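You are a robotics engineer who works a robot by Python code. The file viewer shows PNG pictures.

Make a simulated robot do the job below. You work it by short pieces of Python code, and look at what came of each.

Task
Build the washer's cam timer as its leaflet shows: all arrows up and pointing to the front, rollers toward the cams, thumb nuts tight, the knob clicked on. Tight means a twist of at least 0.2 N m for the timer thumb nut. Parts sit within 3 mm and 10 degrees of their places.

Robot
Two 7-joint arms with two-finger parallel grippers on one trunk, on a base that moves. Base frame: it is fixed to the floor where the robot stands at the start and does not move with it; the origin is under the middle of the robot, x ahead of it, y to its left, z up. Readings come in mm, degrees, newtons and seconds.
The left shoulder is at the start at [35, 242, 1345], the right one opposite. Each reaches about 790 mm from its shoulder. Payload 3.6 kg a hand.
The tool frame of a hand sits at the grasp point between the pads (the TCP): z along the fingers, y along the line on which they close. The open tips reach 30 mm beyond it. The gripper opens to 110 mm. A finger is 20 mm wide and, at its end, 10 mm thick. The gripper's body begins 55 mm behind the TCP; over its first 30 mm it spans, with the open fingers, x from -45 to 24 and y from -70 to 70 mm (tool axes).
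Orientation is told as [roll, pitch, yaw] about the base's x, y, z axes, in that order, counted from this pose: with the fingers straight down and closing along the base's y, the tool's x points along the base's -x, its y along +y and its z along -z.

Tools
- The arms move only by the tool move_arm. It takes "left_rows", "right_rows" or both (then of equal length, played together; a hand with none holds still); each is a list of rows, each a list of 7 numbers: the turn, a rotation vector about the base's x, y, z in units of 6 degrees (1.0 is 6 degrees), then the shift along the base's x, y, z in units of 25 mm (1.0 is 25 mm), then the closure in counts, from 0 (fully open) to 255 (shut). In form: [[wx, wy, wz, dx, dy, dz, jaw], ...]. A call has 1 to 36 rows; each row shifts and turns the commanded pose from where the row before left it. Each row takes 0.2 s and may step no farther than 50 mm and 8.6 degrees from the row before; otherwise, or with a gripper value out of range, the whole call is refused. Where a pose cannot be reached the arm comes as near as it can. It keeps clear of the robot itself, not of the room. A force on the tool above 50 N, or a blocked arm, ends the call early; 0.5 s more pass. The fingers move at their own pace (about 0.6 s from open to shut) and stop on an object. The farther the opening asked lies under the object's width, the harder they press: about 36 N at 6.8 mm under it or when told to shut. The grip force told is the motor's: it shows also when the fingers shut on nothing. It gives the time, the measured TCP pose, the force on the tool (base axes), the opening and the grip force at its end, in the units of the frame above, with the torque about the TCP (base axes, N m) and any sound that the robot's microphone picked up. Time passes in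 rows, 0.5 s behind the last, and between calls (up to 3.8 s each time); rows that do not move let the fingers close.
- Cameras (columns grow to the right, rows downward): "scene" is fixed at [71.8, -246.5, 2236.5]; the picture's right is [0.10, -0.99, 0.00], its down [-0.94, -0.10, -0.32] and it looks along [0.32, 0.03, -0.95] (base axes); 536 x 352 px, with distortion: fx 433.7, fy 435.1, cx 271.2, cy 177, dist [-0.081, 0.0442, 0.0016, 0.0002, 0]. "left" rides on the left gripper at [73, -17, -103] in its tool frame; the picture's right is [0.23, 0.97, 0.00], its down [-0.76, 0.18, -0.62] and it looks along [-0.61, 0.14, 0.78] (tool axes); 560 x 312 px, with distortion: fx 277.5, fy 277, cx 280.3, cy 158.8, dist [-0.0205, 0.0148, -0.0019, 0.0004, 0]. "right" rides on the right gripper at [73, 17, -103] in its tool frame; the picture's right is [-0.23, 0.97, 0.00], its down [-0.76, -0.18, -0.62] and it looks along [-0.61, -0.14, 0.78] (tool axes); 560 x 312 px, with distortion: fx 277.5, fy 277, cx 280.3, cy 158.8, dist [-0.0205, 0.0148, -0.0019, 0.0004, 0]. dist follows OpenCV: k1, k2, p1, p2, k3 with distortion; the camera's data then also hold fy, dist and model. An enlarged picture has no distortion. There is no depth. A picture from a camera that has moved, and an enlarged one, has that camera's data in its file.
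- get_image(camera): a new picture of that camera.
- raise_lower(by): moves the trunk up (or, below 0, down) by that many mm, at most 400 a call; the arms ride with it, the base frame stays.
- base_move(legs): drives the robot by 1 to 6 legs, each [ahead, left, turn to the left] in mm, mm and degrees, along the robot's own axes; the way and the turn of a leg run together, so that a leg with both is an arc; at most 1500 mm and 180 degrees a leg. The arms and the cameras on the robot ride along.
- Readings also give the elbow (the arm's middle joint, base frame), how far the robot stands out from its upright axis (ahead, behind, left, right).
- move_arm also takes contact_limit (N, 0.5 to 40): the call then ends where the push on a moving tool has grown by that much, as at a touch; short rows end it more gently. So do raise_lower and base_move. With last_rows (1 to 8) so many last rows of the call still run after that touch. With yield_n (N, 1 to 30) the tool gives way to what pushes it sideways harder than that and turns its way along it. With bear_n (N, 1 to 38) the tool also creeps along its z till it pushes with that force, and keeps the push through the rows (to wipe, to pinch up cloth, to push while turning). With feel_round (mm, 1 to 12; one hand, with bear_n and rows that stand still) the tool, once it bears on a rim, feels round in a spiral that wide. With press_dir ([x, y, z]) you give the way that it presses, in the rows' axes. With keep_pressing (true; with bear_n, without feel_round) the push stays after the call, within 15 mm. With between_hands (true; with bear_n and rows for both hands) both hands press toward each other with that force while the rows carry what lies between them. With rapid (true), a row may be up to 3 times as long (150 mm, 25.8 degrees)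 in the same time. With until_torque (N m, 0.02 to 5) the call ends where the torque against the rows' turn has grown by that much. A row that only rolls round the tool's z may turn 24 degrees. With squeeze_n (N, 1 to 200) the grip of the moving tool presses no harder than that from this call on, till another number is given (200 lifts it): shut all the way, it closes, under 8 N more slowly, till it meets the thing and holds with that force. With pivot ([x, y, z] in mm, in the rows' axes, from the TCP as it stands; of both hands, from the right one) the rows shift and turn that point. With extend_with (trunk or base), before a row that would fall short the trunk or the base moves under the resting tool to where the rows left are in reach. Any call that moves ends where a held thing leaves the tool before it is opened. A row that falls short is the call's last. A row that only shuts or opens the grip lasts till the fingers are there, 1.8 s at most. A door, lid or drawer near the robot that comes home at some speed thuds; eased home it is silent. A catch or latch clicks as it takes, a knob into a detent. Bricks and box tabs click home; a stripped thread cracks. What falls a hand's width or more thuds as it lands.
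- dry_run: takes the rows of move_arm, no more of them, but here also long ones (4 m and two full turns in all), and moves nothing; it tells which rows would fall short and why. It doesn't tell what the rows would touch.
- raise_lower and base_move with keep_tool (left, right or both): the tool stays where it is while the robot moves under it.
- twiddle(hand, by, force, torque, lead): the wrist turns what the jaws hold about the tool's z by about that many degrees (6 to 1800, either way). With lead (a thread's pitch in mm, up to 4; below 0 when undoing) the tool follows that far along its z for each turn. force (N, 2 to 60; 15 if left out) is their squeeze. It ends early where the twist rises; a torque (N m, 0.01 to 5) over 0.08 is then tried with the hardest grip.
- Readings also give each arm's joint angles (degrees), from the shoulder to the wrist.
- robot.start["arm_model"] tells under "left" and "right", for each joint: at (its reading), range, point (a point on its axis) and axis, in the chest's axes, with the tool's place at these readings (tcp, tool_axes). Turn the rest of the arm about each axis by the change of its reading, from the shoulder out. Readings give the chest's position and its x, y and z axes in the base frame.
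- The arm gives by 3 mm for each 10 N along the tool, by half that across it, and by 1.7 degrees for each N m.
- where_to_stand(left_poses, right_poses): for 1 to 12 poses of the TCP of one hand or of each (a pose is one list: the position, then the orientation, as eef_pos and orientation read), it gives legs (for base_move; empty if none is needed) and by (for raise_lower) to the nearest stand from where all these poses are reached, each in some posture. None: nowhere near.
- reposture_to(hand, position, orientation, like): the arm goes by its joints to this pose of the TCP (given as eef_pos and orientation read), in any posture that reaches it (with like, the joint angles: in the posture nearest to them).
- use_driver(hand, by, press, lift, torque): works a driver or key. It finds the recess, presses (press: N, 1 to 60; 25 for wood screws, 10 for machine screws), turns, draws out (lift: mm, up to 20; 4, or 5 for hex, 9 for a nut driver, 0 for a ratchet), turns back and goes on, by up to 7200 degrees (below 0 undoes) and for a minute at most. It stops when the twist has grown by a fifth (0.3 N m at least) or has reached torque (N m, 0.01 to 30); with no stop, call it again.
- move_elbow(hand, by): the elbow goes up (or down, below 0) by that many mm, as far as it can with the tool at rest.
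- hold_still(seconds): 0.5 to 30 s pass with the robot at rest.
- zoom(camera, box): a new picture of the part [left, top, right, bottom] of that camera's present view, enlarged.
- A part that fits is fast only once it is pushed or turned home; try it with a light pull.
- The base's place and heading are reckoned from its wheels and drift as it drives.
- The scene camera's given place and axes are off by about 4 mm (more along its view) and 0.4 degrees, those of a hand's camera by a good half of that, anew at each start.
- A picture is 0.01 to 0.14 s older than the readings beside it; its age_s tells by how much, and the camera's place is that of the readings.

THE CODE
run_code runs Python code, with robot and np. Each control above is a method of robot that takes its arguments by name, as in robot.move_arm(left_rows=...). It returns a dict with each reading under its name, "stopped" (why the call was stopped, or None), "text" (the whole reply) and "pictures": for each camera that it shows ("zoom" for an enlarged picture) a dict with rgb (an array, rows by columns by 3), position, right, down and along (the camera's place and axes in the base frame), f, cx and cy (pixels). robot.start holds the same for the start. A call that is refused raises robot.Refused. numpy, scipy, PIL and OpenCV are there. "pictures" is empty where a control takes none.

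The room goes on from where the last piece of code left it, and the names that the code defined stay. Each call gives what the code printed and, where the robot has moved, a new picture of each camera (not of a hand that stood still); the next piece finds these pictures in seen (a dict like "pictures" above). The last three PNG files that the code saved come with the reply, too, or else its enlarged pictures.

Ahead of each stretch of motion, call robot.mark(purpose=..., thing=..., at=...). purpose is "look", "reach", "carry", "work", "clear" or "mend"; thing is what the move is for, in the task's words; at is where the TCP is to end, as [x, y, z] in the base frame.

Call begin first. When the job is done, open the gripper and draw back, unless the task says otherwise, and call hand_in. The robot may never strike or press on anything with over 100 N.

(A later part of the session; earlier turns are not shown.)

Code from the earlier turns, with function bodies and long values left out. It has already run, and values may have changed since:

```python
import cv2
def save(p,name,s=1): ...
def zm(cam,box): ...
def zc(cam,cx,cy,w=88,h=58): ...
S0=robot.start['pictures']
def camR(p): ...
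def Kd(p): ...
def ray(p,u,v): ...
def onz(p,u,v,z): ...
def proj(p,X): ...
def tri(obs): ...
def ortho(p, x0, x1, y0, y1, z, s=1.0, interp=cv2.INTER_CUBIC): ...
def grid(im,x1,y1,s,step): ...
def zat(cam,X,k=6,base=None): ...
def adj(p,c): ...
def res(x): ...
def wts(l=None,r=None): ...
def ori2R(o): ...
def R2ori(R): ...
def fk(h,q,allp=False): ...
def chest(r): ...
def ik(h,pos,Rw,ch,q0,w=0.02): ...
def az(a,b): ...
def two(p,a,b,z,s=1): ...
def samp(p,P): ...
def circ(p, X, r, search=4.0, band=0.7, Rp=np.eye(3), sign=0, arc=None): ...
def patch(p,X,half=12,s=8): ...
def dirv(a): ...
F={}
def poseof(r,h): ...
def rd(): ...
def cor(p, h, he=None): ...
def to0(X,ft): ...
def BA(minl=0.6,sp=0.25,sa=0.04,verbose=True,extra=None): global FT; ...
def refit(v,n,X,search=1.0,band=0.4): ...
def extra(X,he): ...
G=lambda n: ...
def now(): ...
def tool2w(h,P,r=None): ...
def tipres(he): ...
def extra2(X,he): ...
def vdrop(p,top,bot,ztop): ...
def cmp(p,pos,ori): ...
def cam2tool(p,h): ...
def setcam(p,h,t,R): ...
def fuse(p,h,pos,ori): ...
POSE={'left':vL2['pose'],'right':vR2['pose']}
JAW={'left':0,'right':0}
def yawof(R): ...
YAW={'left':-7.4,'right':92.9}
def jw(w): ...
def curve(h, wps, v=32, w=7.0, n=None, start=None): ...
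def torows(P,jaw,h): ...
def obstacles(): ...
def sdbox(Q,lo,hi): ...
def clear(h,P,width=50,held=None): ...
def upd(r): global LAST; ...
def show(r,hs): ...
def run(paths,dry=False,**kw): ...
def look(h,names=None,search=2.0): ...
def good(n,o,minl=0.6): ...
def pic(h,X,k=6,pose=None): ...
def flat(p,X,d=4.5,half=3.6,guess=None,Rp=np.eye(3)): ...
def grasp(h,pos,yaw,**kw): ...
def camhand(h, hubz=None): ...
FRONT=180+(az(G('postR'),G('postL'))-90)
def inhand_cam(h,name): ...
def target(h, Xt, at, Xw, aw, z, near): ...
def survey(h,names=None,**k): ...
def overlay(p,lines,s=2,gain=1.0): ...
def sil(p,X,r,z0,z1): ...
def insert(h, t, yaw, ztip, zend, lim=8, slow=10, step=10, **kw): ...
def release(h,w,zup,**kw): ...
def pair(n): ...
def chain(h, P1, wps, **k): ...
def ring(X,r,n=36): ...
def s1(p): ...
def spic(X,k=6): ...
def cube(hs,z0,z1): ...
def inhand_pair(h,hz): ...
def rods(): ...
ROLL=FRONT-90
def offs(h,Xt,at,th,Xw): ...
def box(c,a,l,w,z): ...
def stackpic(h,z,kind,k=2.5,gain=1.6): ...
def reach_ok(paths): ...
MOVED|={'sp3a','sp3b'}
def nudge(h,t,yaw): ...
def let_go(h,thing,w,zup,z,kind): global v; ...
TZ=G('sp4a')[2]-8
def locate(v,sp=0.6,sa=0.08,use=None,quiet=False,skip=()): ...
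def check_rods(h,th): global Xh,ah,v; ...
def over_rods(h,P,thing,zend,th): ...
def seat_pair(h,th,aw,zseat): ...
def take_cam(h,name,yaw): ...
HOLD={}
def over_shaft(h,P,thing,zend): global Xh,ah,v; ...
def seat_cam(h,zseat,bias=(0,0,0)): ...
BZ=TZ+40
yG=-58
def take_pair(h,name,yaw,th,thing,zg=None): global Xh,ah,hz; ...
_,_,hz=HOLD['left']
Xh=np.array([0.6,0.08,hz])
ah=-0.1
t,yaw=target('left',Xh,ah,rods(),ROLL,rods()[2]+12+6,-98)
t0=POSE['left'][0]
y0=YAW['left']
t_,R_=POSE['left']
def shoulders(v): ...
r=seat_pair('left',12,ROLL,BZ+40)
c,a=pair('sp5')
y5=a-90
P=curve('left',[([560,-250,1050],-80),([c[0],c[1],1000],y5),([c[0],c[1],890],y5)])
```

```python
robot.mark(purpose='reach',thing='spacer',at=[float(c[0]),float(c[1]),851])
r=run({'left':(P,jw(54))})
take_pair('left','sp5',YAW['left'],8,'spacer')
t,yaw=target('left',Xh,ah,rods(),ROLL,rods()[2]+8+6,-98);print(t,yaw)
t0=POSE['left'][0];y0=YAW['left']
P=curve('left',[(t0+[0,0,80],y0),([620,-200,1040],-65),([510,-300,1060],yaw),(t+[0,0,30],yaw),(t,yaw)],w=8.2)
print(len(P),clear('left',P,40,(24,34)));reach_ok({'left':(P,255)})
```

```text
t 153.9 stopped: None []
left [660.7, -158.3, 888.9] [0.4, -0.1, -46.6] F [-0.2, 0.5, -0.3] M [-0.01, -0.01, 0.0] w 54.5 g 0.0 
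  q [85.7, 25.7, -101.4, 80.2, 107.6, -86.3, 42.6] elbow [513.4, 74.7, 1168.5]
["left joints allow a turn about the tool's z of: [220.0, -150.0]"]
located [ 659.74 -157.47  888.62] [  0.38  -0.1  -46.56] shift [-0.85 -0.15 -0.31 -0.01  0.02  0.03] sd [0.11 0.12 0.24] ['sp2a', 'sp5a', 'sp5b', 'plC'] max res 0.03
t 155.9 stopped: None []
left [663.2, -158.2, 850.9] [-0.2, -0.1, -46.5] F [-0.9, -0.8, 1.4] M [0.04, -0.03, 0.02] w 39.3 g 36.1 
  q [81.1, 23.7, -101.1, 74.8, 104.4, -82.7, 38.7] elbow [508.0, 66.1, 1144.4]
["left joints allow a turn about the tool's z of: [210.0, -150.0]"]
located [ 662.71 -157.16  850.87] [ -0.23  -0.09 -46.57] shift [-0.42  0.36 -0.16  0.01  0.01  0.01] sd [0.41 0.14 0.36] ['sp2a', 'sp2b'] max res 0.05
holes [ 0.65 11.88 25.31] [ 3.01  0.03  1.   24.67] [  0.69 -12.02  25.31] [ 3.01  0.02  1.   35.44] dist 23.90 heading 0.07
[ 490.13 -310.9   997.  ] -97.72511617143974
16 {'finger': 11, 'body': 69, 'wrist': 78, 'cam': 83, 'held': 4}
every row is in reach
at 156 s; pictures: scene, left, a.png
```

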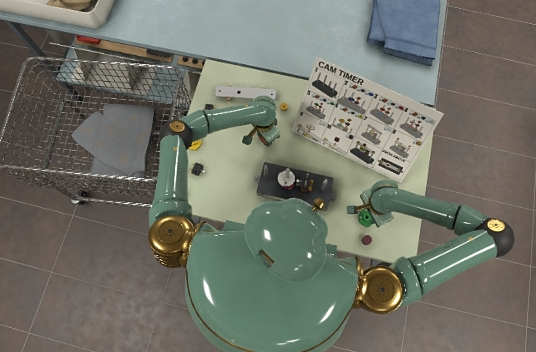

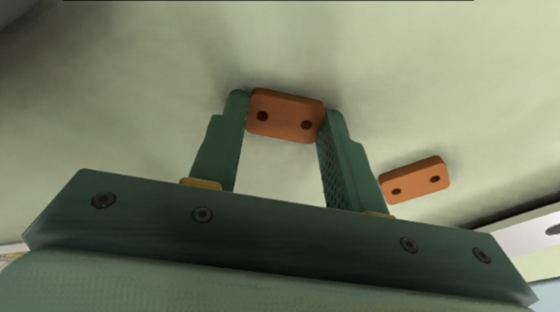

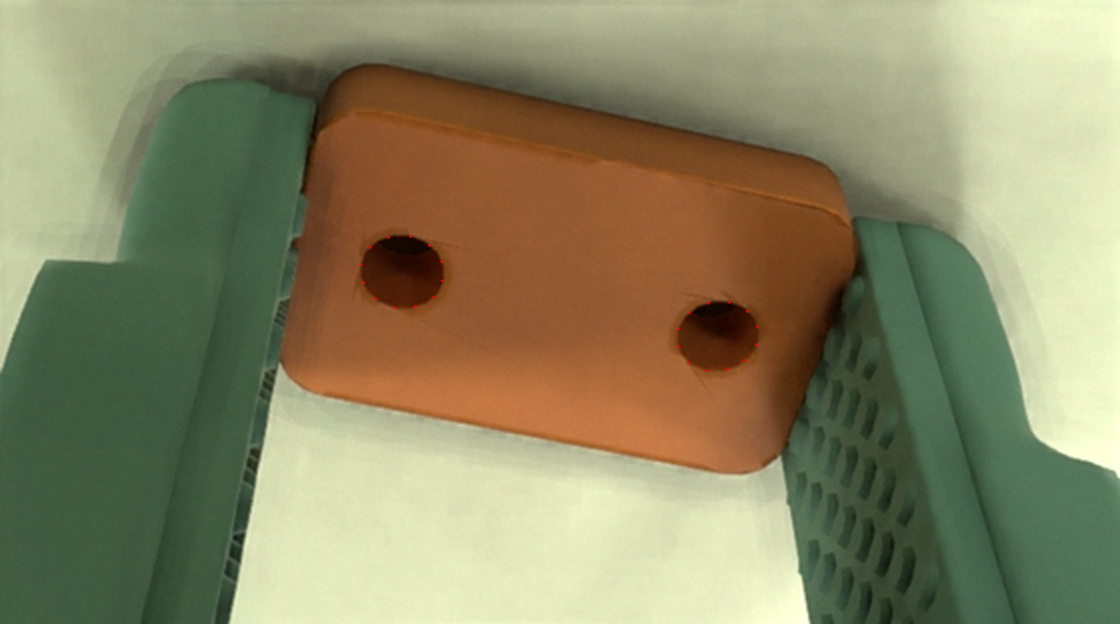

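```python
over_rods('left',P,'spacer',BZ+52+33.3,8)
```

```text
t 159.4 stopped: None []
left [489.3, -312.8, 998.2] [0.0, 0.1, -97.4] F [0.5, -0.1, 0.3] M [-0.01, -0.02, -0.02] w 39.3 g 35.4 
  q [96.0, 7.1, -97.0, 102.6, 119.0, -100.2, 36.4] elbow [527.2, -26.5, 1225.2]
["left joints allow a turn about the tool's z of: [240.0, -190.0]"]
shaftS [-0.32 -0.64  0.  ] 6.05 0.29
postRS [-0.47 -0.81  0.  ] 5.75 0.75
located [ 489.69 -311.54  997.57] [ -0.     0.07 -97.48] shift [ 0.39  0.59 -0.21  0.   -0.01  0.02] sd [0.13 0.15 0.32] ['shaftS', 'postRS'] max res 0.07
holes [ 0.66 11.88 25.31] [ 3.01  0.04  0.98 30.81] [  0.69 -12.02  25.31] [ 3.01  0.04  0.98 34.67] dist 23.90 heading 0.08
underside - tip [-0.44 -0.6   6.58] heading 82.44 tilt [-0.    0.07]
at 159 s; pictures: scene, left, a.png, b.png
```

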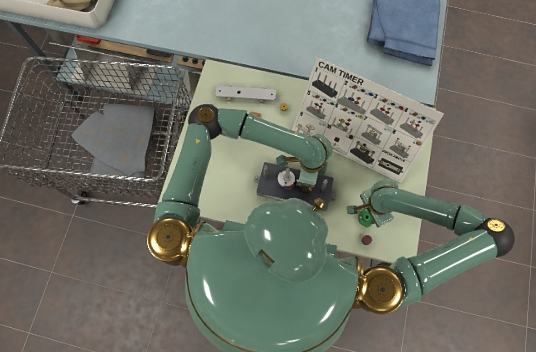

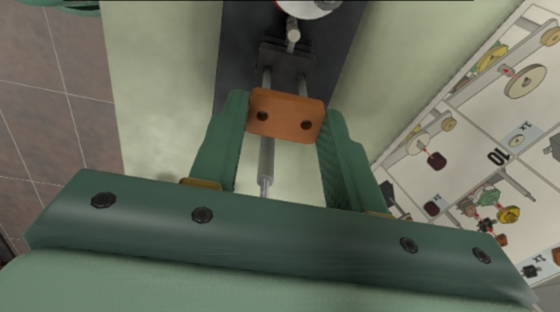

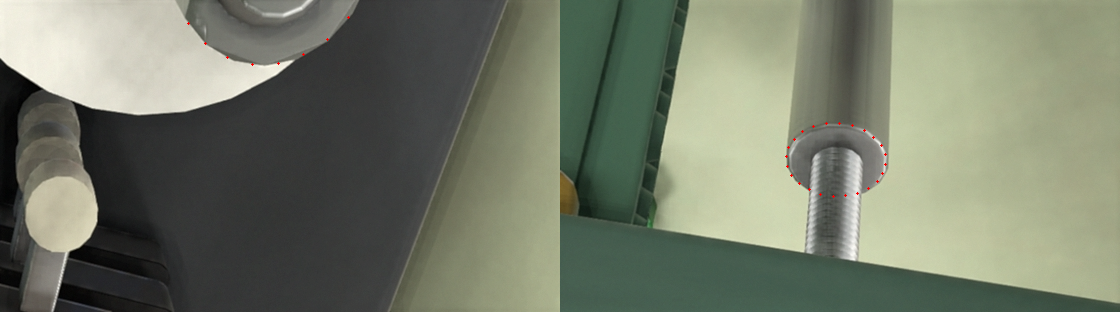

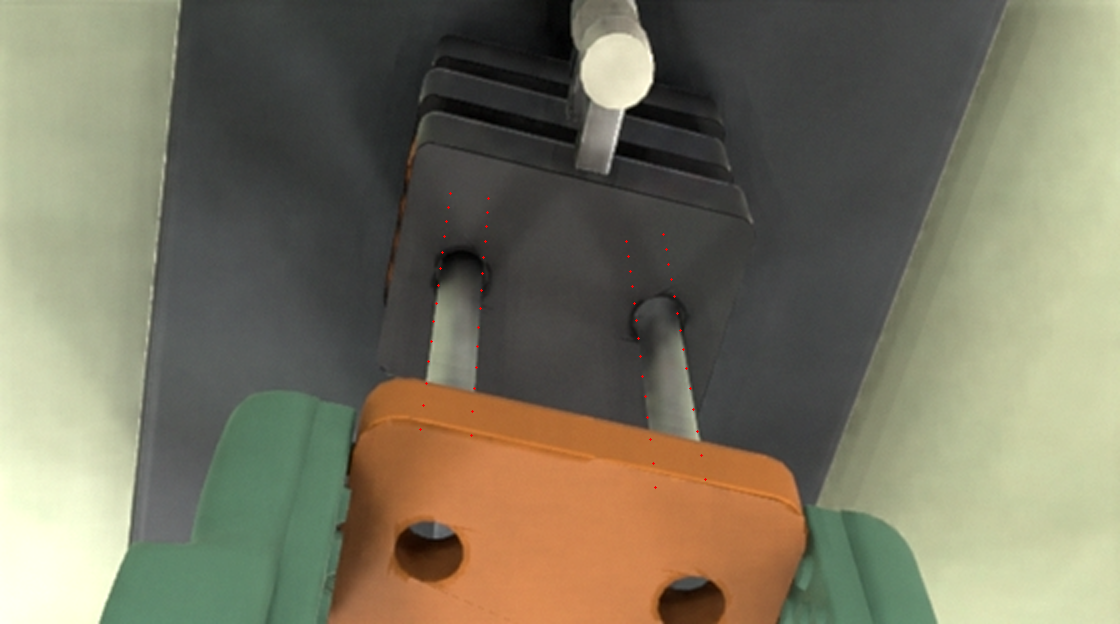

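```python
r=seat_pair('left',8,ROLL,BZ+52)
assert r['stopped'] is None
let_go('left','spacer',48,1030,BZ+60,'sp')
c,a=pair('swC');yC=a-90;print(c,yC)
P=curve('left',[([505,-150,1055],-101),([c[0],c[1]-5,1010],yC),([c[0],c[1],892],yC)])
print(len(P),clear('left',P,56));reach_ok({'left':(P,jw(56))})
```

```text
end 943.5753485899716
t 162.6 stopped: None []
left [489.7, -311.1, 943.1] [0.0, 0.1, -97.7] F [-1.5, -2.4, 0.1] M [-0.07, 0.02, -0.01] w 39.3 g 35.7 
  q [89.3, 7.0, -100.0, 100.5, 110.4, -96.7, 33.9] elbow [521.8, -28.1, 1184.5]
["left joints allow a turn about the tool's z of: [220.0, -190.0]"]
t 164.4 stopped: None []
left [491.3, -312.2, 1030.9] [0.0, -0.1, -97.6] F [0.1, 0.1, -0.5] M [0.04, -0.01, 0.01] w 48.3 g 0.1 
  q [100.8, 7.7, -95.7, 103.3, 124.3, -101.0, 36.1] elbow [525.7, -23.9, 1245.9]
["left joints allow a turn about the tool's z of: [240.0, -180.0]"]
located [ 490.95 -309.73 1030.8 ] [ -0.02  -0.11 -97.71] shift [-0.19  0.8   0.12  0.01  0.01 -0.  ] sd [0.11 0.18 0.29] ['rodB', 'rodF', 'postR'] max res 0.05
[526.32  61.5  829.47] -107.26059397750018
18 {'finger': 29, 'body': 97, 'wrist': 173, 'cam': 127}
every row is in reach
at 164 s; pictures: scene, left, a.png
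```

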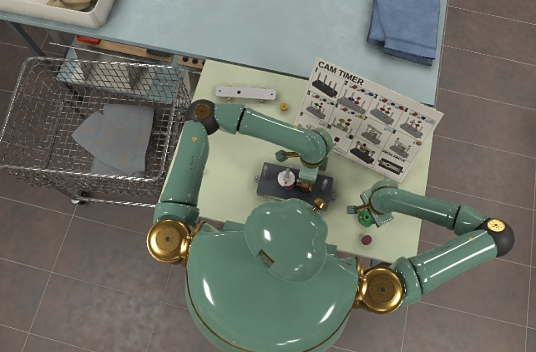

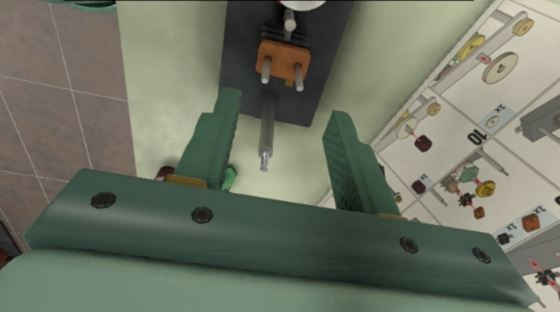

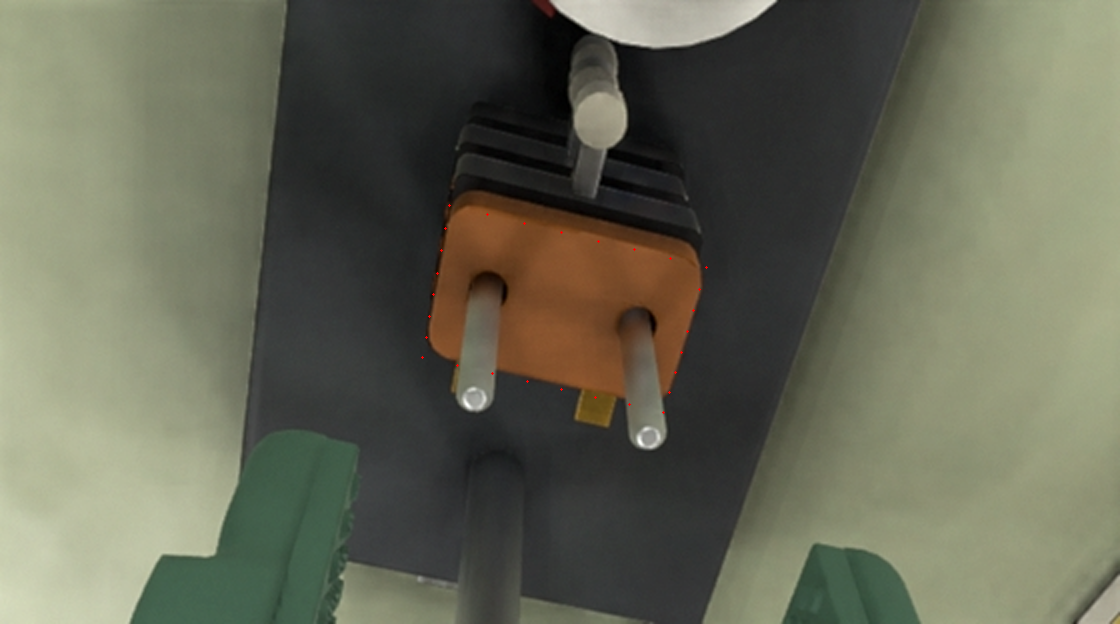

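```python
robot.mark(purpose='reach',thing='switch',at=[float(c[0]),float(c[1]),852])
r=run({'left':(P,jw(56))})
c=G('green');robot.mark(purpose='reach',thing='green cam',at=[float(c[0]),float(c[1]),859])
v,M=look('right');locate(v);print(v['obs']['green']['X']-G('green'))
Xh,ah=take_cam('right','green',YAW['right'])
t,yaw=target('right',Xh,ah,G('shaft'),FRONT,G('shaft')[2]+20+6,22);print(t,yaw)
t0=POSE['right'][0];y0=YAW['right']
P=curve('right',[(t0+[0,0,90],y0),([440,-460,1065],-35),([490,-290,1085],15),(t+[0,0,35],yaw),(t,yaw)],w=8)
print(len(P),clear('right',P,24,(30,42)));reach_ok({'right':(P,255)})
```

```text
t 168.4 stopped: None []
left [525.6, 60.1, 890.7] [-0.1, 0.0, -107.3] F [-0.5, -0.7, 0.3] M [0.02, 0.0, 0.04] w 56.1 g 0.0 
  q [75.5, 72.9, -95.3, 120.6, 95.8, -85.1, -24.3] elbow [358.0, 278.3, 1178.8]
["left joints allow a turn about the tool's z of: [140.0, -190.0]"]
located [ 413.71 -523.65  900.7 ] [ -0.24  -0.19 -58.06] shift [-0.21  1.64  0.59  0.03  0.04  0.04] sd [0.13 0.19 0.33] ['green', 'knob'] max res 0.17
[ 0.45 -1.75  0.  ]
t 170.2 stopped: None []
right [414.3, -523.8, 858.4] [0.2, 0.2, -58.2] F [-0.5, 0.2, -0.3] M [0.01, 0.01, 0.0] w 22.6 g 36.1 
  q [90.4, 58.1, -122.7, 127.2, 82.6, -73.8, 148.3] elbow [303.1, -749.9, 1189.2]
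["right joints allow a turn about the tool's z of: [20.0, -320.0]"]
located [ 413.5  -523.18  857.88] [  0.27   0.12 -58.21] shift [-0.62  0.93 -0.35  0.01 -0.   -0.02] sd [0.21 0.33 0.48] ['knob'] max res 0.02
hub [-0.38  0.16 20.44] [11.95  0.05  0.97 11.6 ] bore [-0.32  0.12 20.44] [ 6.37  0.01  1.   45.42] flat (32.22, 4.46, 0.011)
[ 498.34 -249.1  1036.6 ] 24.419999999999987
18 {'finger': 17, 'body': 83, 'wrist': 93, 'cam': 97, 'held': 1}
every row is in reach
at 170 s; pictures: scene, right, left, c.png
```

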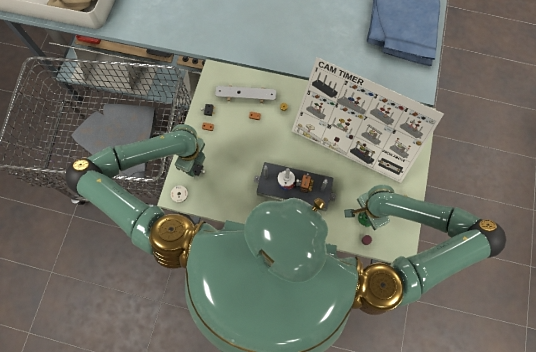

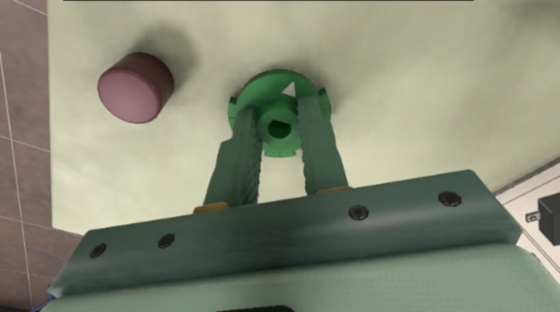

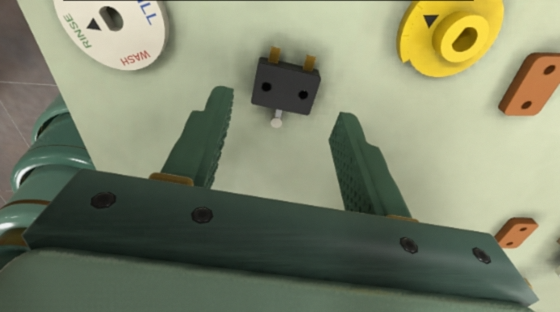

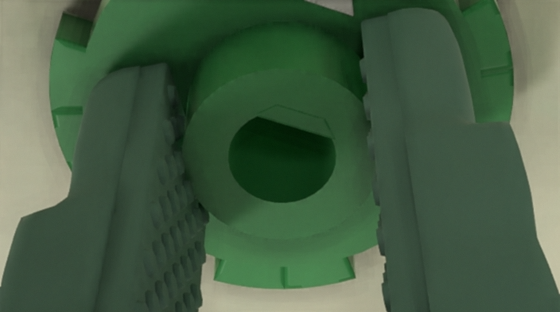

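```python
X2,a2,p=camhand('right',21.4);Xh,ah=X2,a2
t,yaw=target('right',Xh,ah,G('shaft'),FRONT,G('shaft')[2]+20+6.5,22);print(t,yaw)
P=curve('right',[(t0+[0,0,90],y0),([440,-460,1065],-35),([490,-290,1085],15),(t+[0,0,35],yaw),(t,yaw)],w=8)
over_shaft('right',P,'green cam',959)
```

```text
hub [-1.01 -0.   21.4 ] [12.08  0.04  0.97 12.77] bore [-0.9  -0.02 21.4 ] [ 6.42  0.01  1.   48.4 ] flat (32.19, 4.48, 0.012)
[ 497.75 -249.22 1038.05] 24.389999999999986
t 174.1 stopped: None []
right [498.7, -247.4, 1038.8] [0.2, -0.2, 24.5] F [0.1, -0.4, -0.5] M [-0.01, 0.0, 0.01] w 22.6 g 36.0 
  q [104.8, 8.4, -97.9, 104.6, 126.0, -97.6, 93.1] elbow [461.7, -533.1, 1267.1]
["right joints allow a turn about the tool's z of: [130.0, -300.0]"]
located [ 497.89 -247.92 1039.27] [ 0.13 -0.18 24.53] shift [-0.82 -0.06  0.45 -0.02 -0.02 -0.  ] sd [0.1  0.08 0.11] ['swCa', 'swCb', 'yellow', 'postL', 'rodB', 'rodF', 'postR'] max res 0.10
hub [-1.1  -0.02 21.4 ] [12.18  0.04  0.9  24.17] bore [-0.9  -0.02 21.4 ] [ 6.42  0.03  0.93 36.14] flat (32.44, 4.53, 0.016)
underside - tip [0.22 1.44 7.72] heading 172.09 tilt [ 0.13 -0.18]
at 174 s; pictures: scene, right, b.png
```

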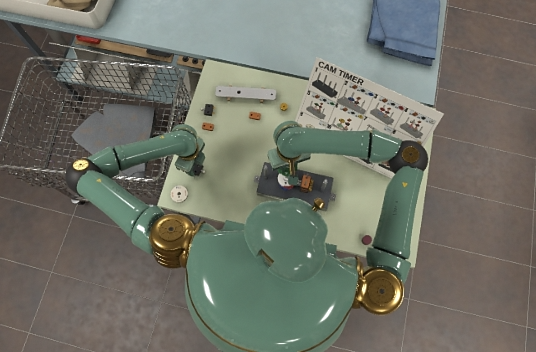

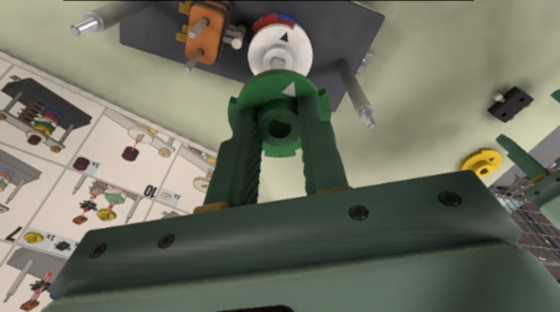

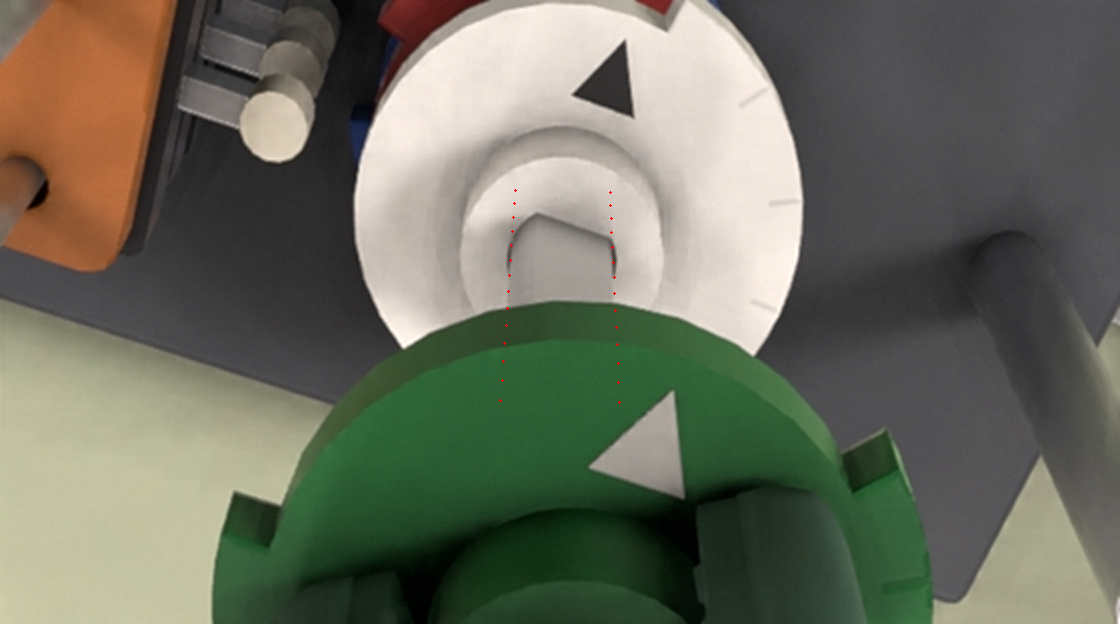

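```python
t,yaw=target('right',Xh,ah,G('shaft'),FRONT,G('shaft')[2]+20+1,YAW['right'])
r=nudge('right',t,yaw)
v,M=look('right',names=[n for n in F if n!='shaft']);locate(v);offs('right',Xh,ah,20,G('shaft'));save(M,'a.png')
```

```text
t 174.7 stopped: None []
right [497.7, -250.6, 1031.0] [-0.3, 0.0, 24.4] F [-0.1, -0.9, -0.2] M [0.03, 0.01, 0.03] w 22.6 g 35.7 
  q [104.2, 8.3, -98.7, 104.5, 125.2, -97.4, 93.1] elbow [456.6, -531.0, 1264.5]
["right joints allow a turn about the tool's z of: [130.0, -300.0]"]
located [ 497.61 -249.73 1031.85] [-0.32  0.06 24.49] shift [-0.66  0.65  0.18 -0.02 -0.01  0.03] sd [0.1  0.08 0.15] ['swCa', 'swCb', 'yellow', 'postL', 'rodB', 'rodF'] max res 0.08
underside - tip [-0.08 -0.74  0.3 ] heading 172.05 tilt [-0.32  0.06]
at 175 s; pictures: scene, right, a.png
```

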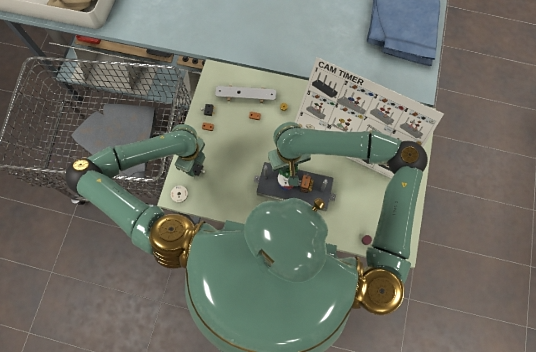

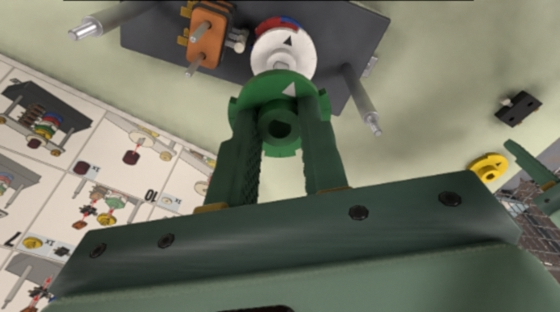

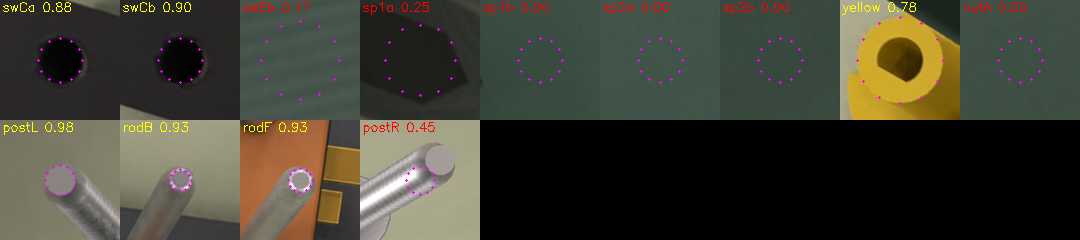

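```python
def insert(h,t,yaw,ztip,zend,lim=8,slow=10,step=10,gain=0.7,**kw):
    t0,R0_=POSE[h];o=R2ori(R0_);o[2]+=360*round((YAW[h]-o[2])/360)
    xy=t0[:2]+gain*(np.array(t[:2])-t0[:2]);oo=o+np.array([0.5,0.5,gain])*(np.array([0,0,yaw])-o)
    zs=[(t0[2]+ztip+1.5)/2,ztip+1.0] if t0[2]>ztip+2.5 else [t0[2]-1]
    z=zs[-1]
    while z>zend+1e-6:
        z=max(zend,z-(3 if z>ztip-slow else step));zs.append(z)
    P=np.array([np.r_[t0,o]]+[np.r_[xy,z,oo] for z in zs])
    return run({h:(P,JAW[h])},contact_limit=lim,**kw)
def seat_cam(h,zseat,gain=0.7):
    t,yaw=target(h,Xh,ah,G('shaft'),FRONT,G('shaft')[2]+20,YAW[h])
    zend=max(G('shaft')[2]+3-55,zseat+0.7+20+Xh[2]);print('end',zend)
    return insert(h,t,yaw,t[2],zend,gain=gain)
r=seat_cam('right',BZ+60,0.55)
```

```text
end 959.6653828250625
t 178.5 stopped: None []
right [497.4, -250.7, 960.0] [0.1, -0.2, 24.4] F [2.3, 0.4, -0.3] M [0.02, -0.06, -0.02] w 22.6 g 36.2 
  q [93.8, 7.9, -102.2, 102.7, 112.7, -93.5, 91.8] elbow [458.0, -530.7, 1212.2]
["right joints allow a turn about the tool's z of: [130.0, -290.0]"]
at 179 s; pictures: scene, right
```

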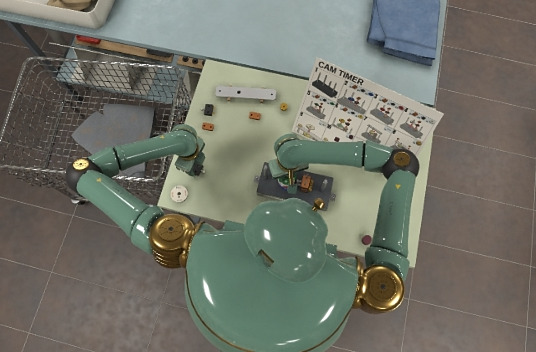

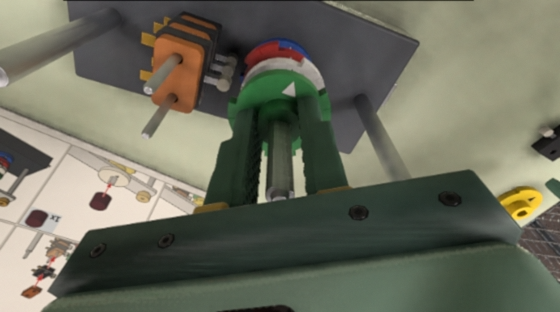

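```python
let_go('right','green cam',33,1038,BZ+80,'cam')
c=G('nutB');print(c)
P=curve('right',[([480,-400,1060],30),([475,-645,1010],45),([c[0],c[1],960],50),([c[0],c[1],905],50)])
print(len(P),clear('right',P,46));reach_ok({'right':(P,jw(44))})
```

```text
t 180.4 stopped: None []
right [497.9, -249.6, 1037.8] [-0.2, 0.5, 24.4] F [0.5, -0.5, -0.6] M [-0.02, -0.01, -0.04] w 32.9 g 0.0 
  q [104.1, 8.6, -97.4, 104.3, 126.4, -99.0, 93.4] elbow [458.8, -536.1, 1262.6]
["right joints allow a turn about the tool's z of: [130.0, -300.0]"]
located [ 498.23 -250.33 1037.78] [-0.16  0.39 24.46] shift [-0.44  0.31  0.42  0.06 -0.06  0.05] sd [0.1  0.06 0.15] ['swCa', 'swCb', 'yellow', 'shaft', 'postL', 'rodB', 'rodF'] max res 0.10
[ 490.99 -650.64  832.43]
19 {'finger': 18, 'body': 37, 'wrist': 85, 'cam': 153}
every row is in reach
at 180 s; pictures: scene, right, a.png
```

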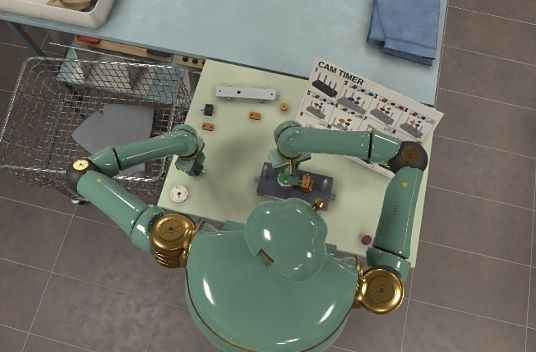

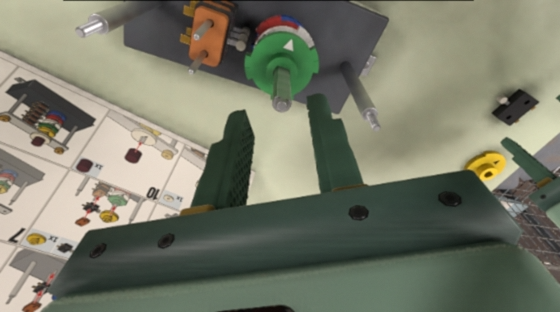

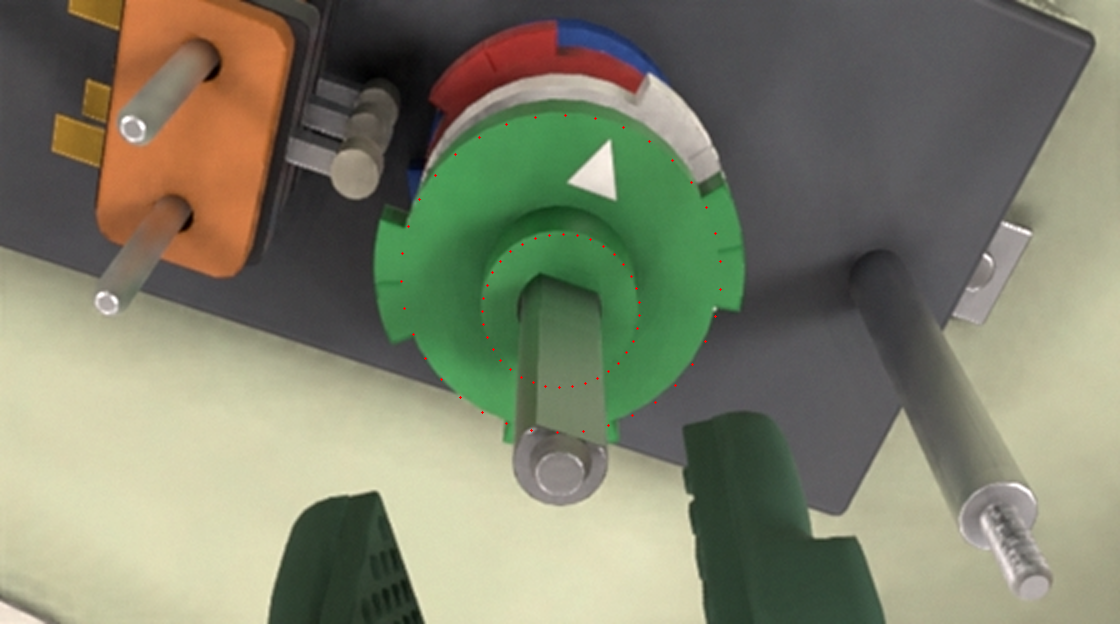

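```python
P=curve('right',[([480,-400,1060],15),([475,-645,1010],-10),([c[0],c[1],960],-15),([c[0],c[1],905],-15)])
print(len(P),clear('right',P,46));reach_ok({'right':(P,jw(44))})
robot.mark(purpose='reach',thing='thumb nut',at=[float(c[0]),float(c[1]),853])
r=run({'right':(P,jw(44))})
take_pair('left','swC',YAW['left'],12,'switch')
t,yaw=target('left',Xh,ah,rods(),ROLL+180,rods()[2]+12+6,-278);print(t,yaw)
t0=POSE['left'][0];y0=YAW['left']
P=curve('left',[(t0+[0,0,70],y0),([520,-20,1020],-160),([500,-230,1075],-255),(t+[0,0,50],yaw),(t,yaw)],w=8.2)
print(len(P),clear('left',P,40,(33,35)));reach_ok({'left':(P,255)})
```

```text
19 {'finger': 18, 'body': 71, 'wrist': 101, 'cam': 153}
every row is in reach
t 184.4 stopped: None []
right [490.6, -650.0, 905.3] [0.1, -0.2, -15.0] F [-0.4, -0.2, -0.2] M [0.01, 0.01, 0.01] w 43.7 g 0.0 
  q [87.4, 69.2, -104.0, 107.4, 103.2, -82.3, 71.8] elbow [245.1, -776.0, 1197.7]
["right joints allow a turn about the tool's z of: [100.0, -240.0]"]
located [525.6   61.02 891.75] [  -0.03   -0.03 -107.34] shift [ 0.46  0.46  0.7  -0.   -0.05 -0.03] sd [0.09 0.09 0.09] ['swCa', 'swCb', 'sp1a', 'sp1b', 'yellow', 'dial'] max res 0.04
t 186.6 stopped: None []
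left [527.7, 60.0, 852.0] [-0.2, 0.0, -107.3] F [-0.9, 0.0, 0.4] M [0.0, -0.01, -0.02] w 39.4 g 35.5 
  q [70.3, 69.9, -96.5, 115.6, 89.6, -78.9, -26.6] elbow [369.5, 269.2, 1165.1]
["left joints allow a turn about the tool's z of: [140.0, -190.0]"]
located [526.8   61.78 851.38] [  -0.17   -0.07 -107.31] shift [-0.2   0.98 -0.58 -0.    0.02  0.03] sd [0.37 0.23 0.45] ['yellow'] max res 0.02
holes [-0.87 11.98 21.91] [ 3.04  0.06  0.95 34.55] [ -0.86 -12.01  21.91] [ 3.04  0.06  0.77 37.25] dist 23.99 heading 0.03
[ 490.02 -311.08  997.6 ] -277.77057378241057
27 {'finger': 11, 'body': 62, 'wrist': 140, 'cam': 106, 'held': 4}
every row is in reach
at 187 s; pictures: scene, right, left, a.png
```

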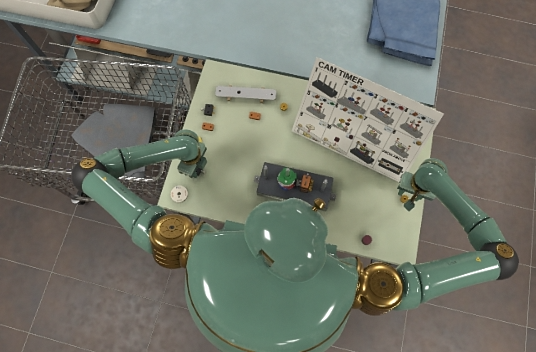

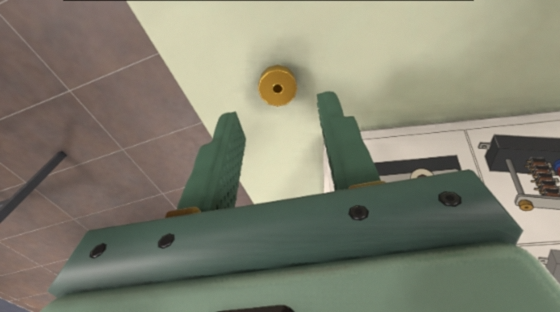

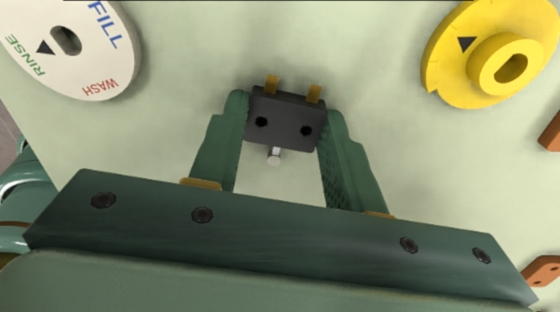

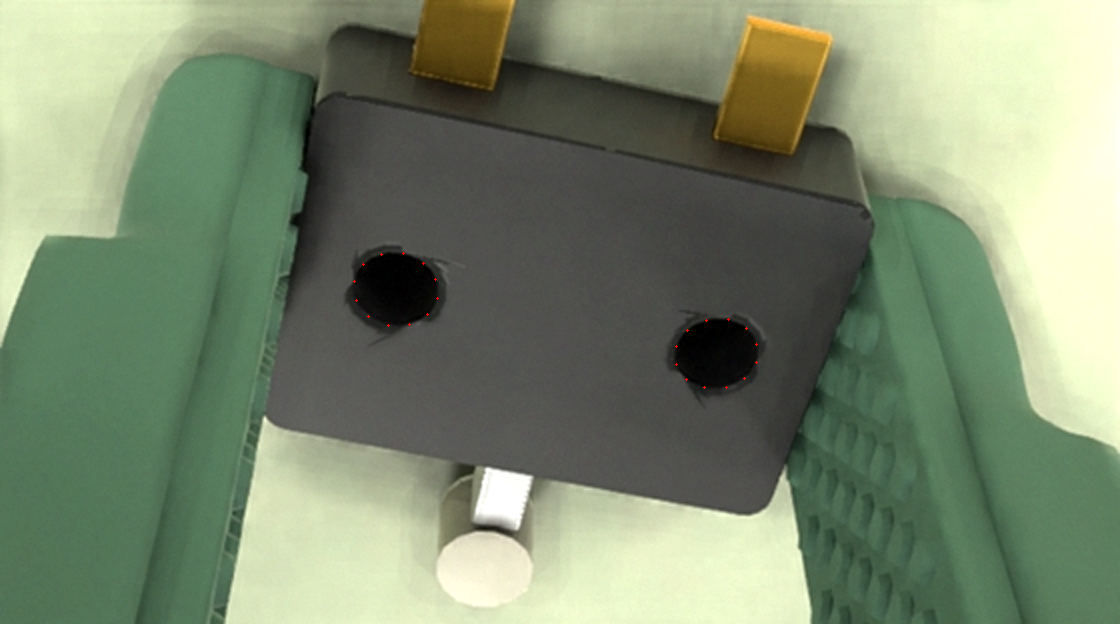

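```python
over_rods('left',P,'switch',BZ+60+34,12)
```

```text
t 192.4 stopped: None []
left [489.4, -311.1, 1000.0] [0.1, 0.2, 82.5] F [-0.8, 1.2, -0.5] M [0.03, 0.0, 0.01] w 39.4 g 35.9 
  q [78.3, 6.6, -78.7, 102.8, 120.0, -128.1, -131.7] elbow [512.2, -25.4, 1134.6]
["left joints allow a turn about the tool's z of: [60.0, -360.0]"]
postRS [0.32 0.8  0.  ] 5.72 0.41
dropped postRS 0.59
located [ 489.78 -312.04  998.73] [ 0.15  0.15 82.45] shift [ 0.23 -0.84 -0.45  0.02  0.02  0.02] sd [0.11 0.09 0.41] ['sp2b', 'postR', 'plC', 'postRS'] max res 0.59
holes [-1.17 11.85 21.91] [ 3.42  0.09  0.62 51.97] [ -0.82 -12.34  21.91] [ 3.27  0.09  0.57 39.82] dist 24.20 heading 0.83
underside - tip [-0.1  -0.93  7.13] heading -98.38 tilt [0.15 0.15]
at 192 s; pictures: scene, left, a.png, b.png
```

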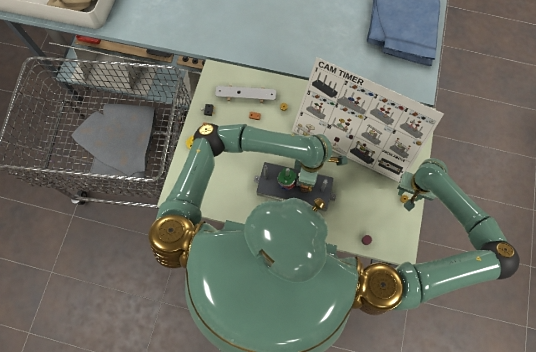

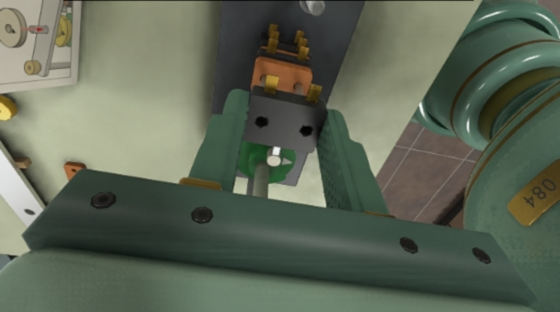

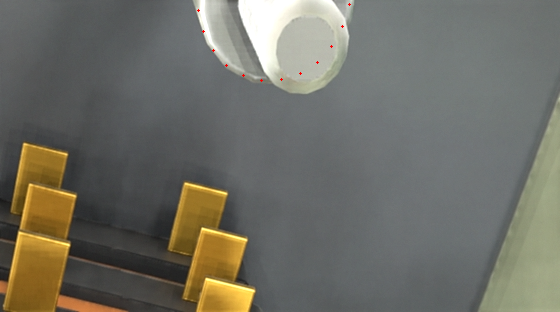

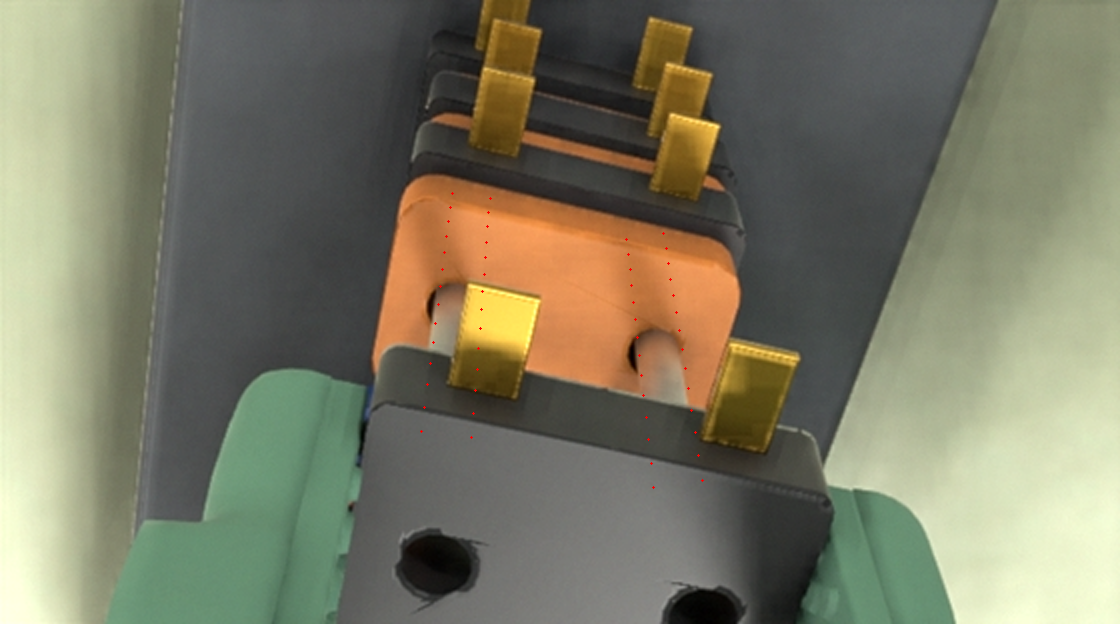

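```python
Xh=np.array([-0.865,-0.015,hz]);ah=0.03;offs('left',Xh,ah,12,rods())
r=seat_pair('left',12,ROLL+180,BZ+59.5)
assert r['stopped'] is None
let_go('left','switch',48,1030,BZ+72,'sw')
c,a=pair('sp1');y1=a-270;print(c,y1)
P=curve('left',[([540,-170,1055],-245),([c[0]-10,c[1]-10,1000],y1-5),([c[0],c[1],890],y1)],w=8.2)
print(len(P),clear('left',P,56));reach_ok({'left':(P,jw(54))})
```

```text
underside - tip [-0.34 -1.03  7.13] heading -97.58 tilt [0.15 0.15]
end 951.6776596946829
t 195.1 stopped: None []
left [489.4, -311.7, 951.2] [0.1, 0.1, 82.6] F [-0.2, 0.9, -0.2] M [0.01, -0.05, -0.02] w 39.4 g 36.3 
  q [70.2, 6.6, -78.8, 100.9, 110.9, -127.2, -135.8] elbow [495.4, -22.4, 1093.5]
["left joints allow a turn about the tool's z of: [40.0, -360.0]"]
t 197.0 stopped: None []
left [489.7, -311.3, 1030.0] [0.1, 0.1, 82.6] F [0.1, -0.8, 0.0] M [0.0, 0.01, 0.0] w 48.3 g 0.0 
  q [83.4, 6.7, -78.3, 103.3, 125.7, -128.5, -130.0] elbow [515.8, -30.3, 1162.6]
["left joints allow a turn about the tool's z of: [60.0, -360.0]"]
located [ 490.57 -310.68 1030.12] [ 0.13  0.08 82.44] shift [ 0.35 -0.17 -0.14  0.02 -0.05 -0.01] sd [0.08 0.14 0.22] ['sp2a', 'sp2b', 'nutA', 'shaft', 'rodB', 'rodF', 'plC'] max res 0.10
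[688.84  49.44 825.57] -185.4924142860918
19 {'finger': 17, 'body': 93, 'wrist': 172, 'cam': 138}
every row is in reach
at 197 s; pictures: scene, left, a.png
```

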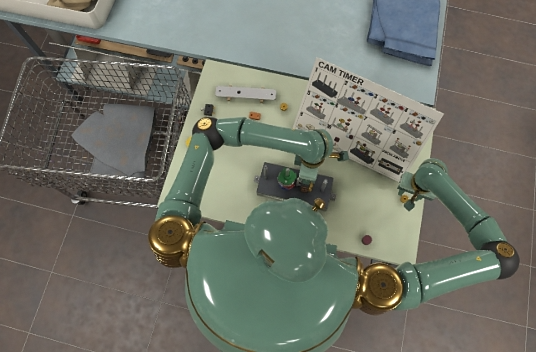

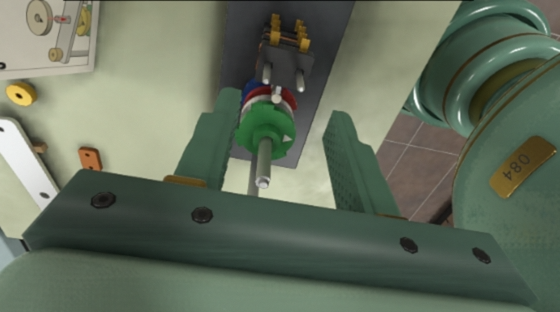

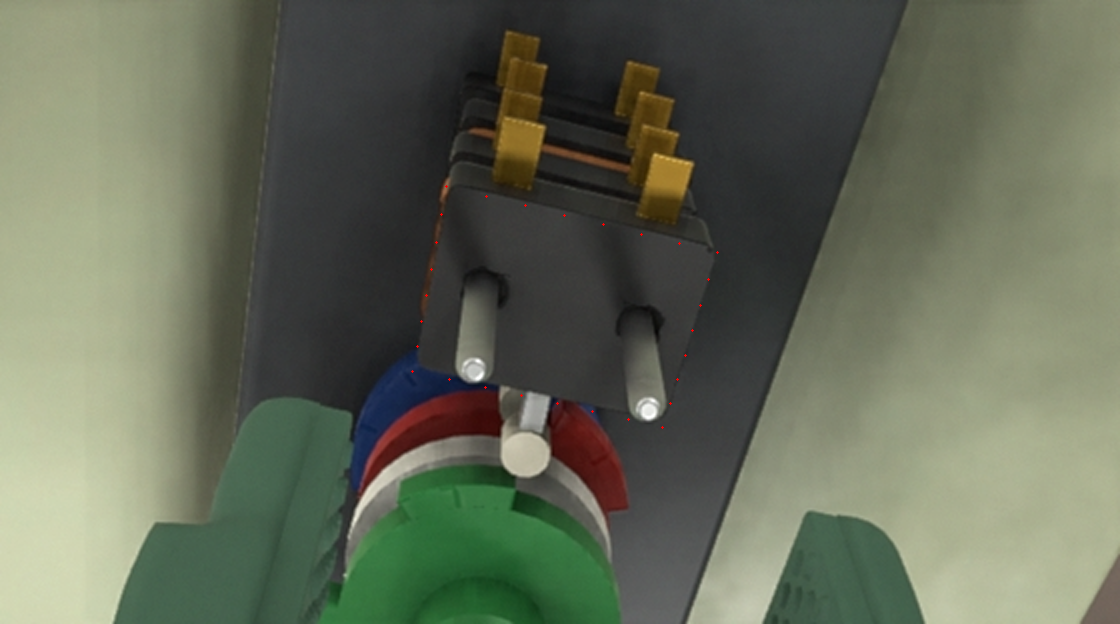

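```python
BZ=855.8
robot.mark(purpose='reach',thing='spacer',at=[float(c[0]),float(c[1]),851])
r=run({'left':(P,jw(54))})
take_pair('left','sp1',YAW['left'],8,'spacer')
t,yaw=target('left',Xh,ah,rods(),ROLL,rods()[2]+8+6,-98);print(t,yaw)
t0=POSE['left'][0];y0=YAW['left']
P=curve('left',[(t0+[0,0,70],y0),([640,-40,1030],-160),([515,-280,1070],-105),(t+[0,0,35],yaw),(t,yaw)],w=8.2)
print(len(P),clear('left',P,40,(24,34)));reach_ok({'left':(P,255)})
```

```text
t 201.4 stopped: None []
left [689.2, 50.7, 890.5] [-0.2, -0.4, 174.3] F [-0.1, -0.4, 0.0] M [-0.02, 0.01, 0.0] w 54.1 g 0.1 
  q [67.7, 48.9, -71.8, 79.2, 103.3, -99.7, -119.3] elbow [442.6, 192.7, 1125.1]
["left joints allow a turn about the tool's z of: [50.0, -290.0]"]
located [688.95  49.65 890.24] [ -0.08  -0.31 174.31] shift [ 0.06 -1.22  0.04 -0.03 -0.01 -0.01] sd [0.16 0.11 0.27] ['sp1a', 'sp1b', 'yellow'] max res 0.04
t 203.5 stopped: None []
left [687.8, 48.9, 851.5] [-0.1, 0.0, 174.3] F [-0.4, 0.9, -0.3] M [0.03, 0.01, 0.01] w 39.6 g 36.1 
  q [63.7, 46.7, -71.7, 75.3, 98.3, -94.0, -123.0] elbow [438.0, 183.5, 1106.8]
["left joints allow a turn about the tool's z of: [50.0, -290.0]"]
located [687.6   49.07 851.76] [ -0.12  -0.02 174.27] shift [0. 0. 0. 0. 0. 0.] sd [0.6 0.6 0.6] [] max res 0.00
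holes [ 0.1  12.23 26.19] [ 3.03  0.04  0.93 29.28] [  0.08 -11.96  26.19] [ 3.04  0.06  0.97 27.08] dist 24.18 heading -0.07
[ 490.01 -310.3   997.88] -97.86555977377404
21 {'finger': 12, 'body': 69, 'wrist': 140, 'cam': 95, 'held': 5}
every row is in reach
at 204 s; pictures: scene, left, a.png
```

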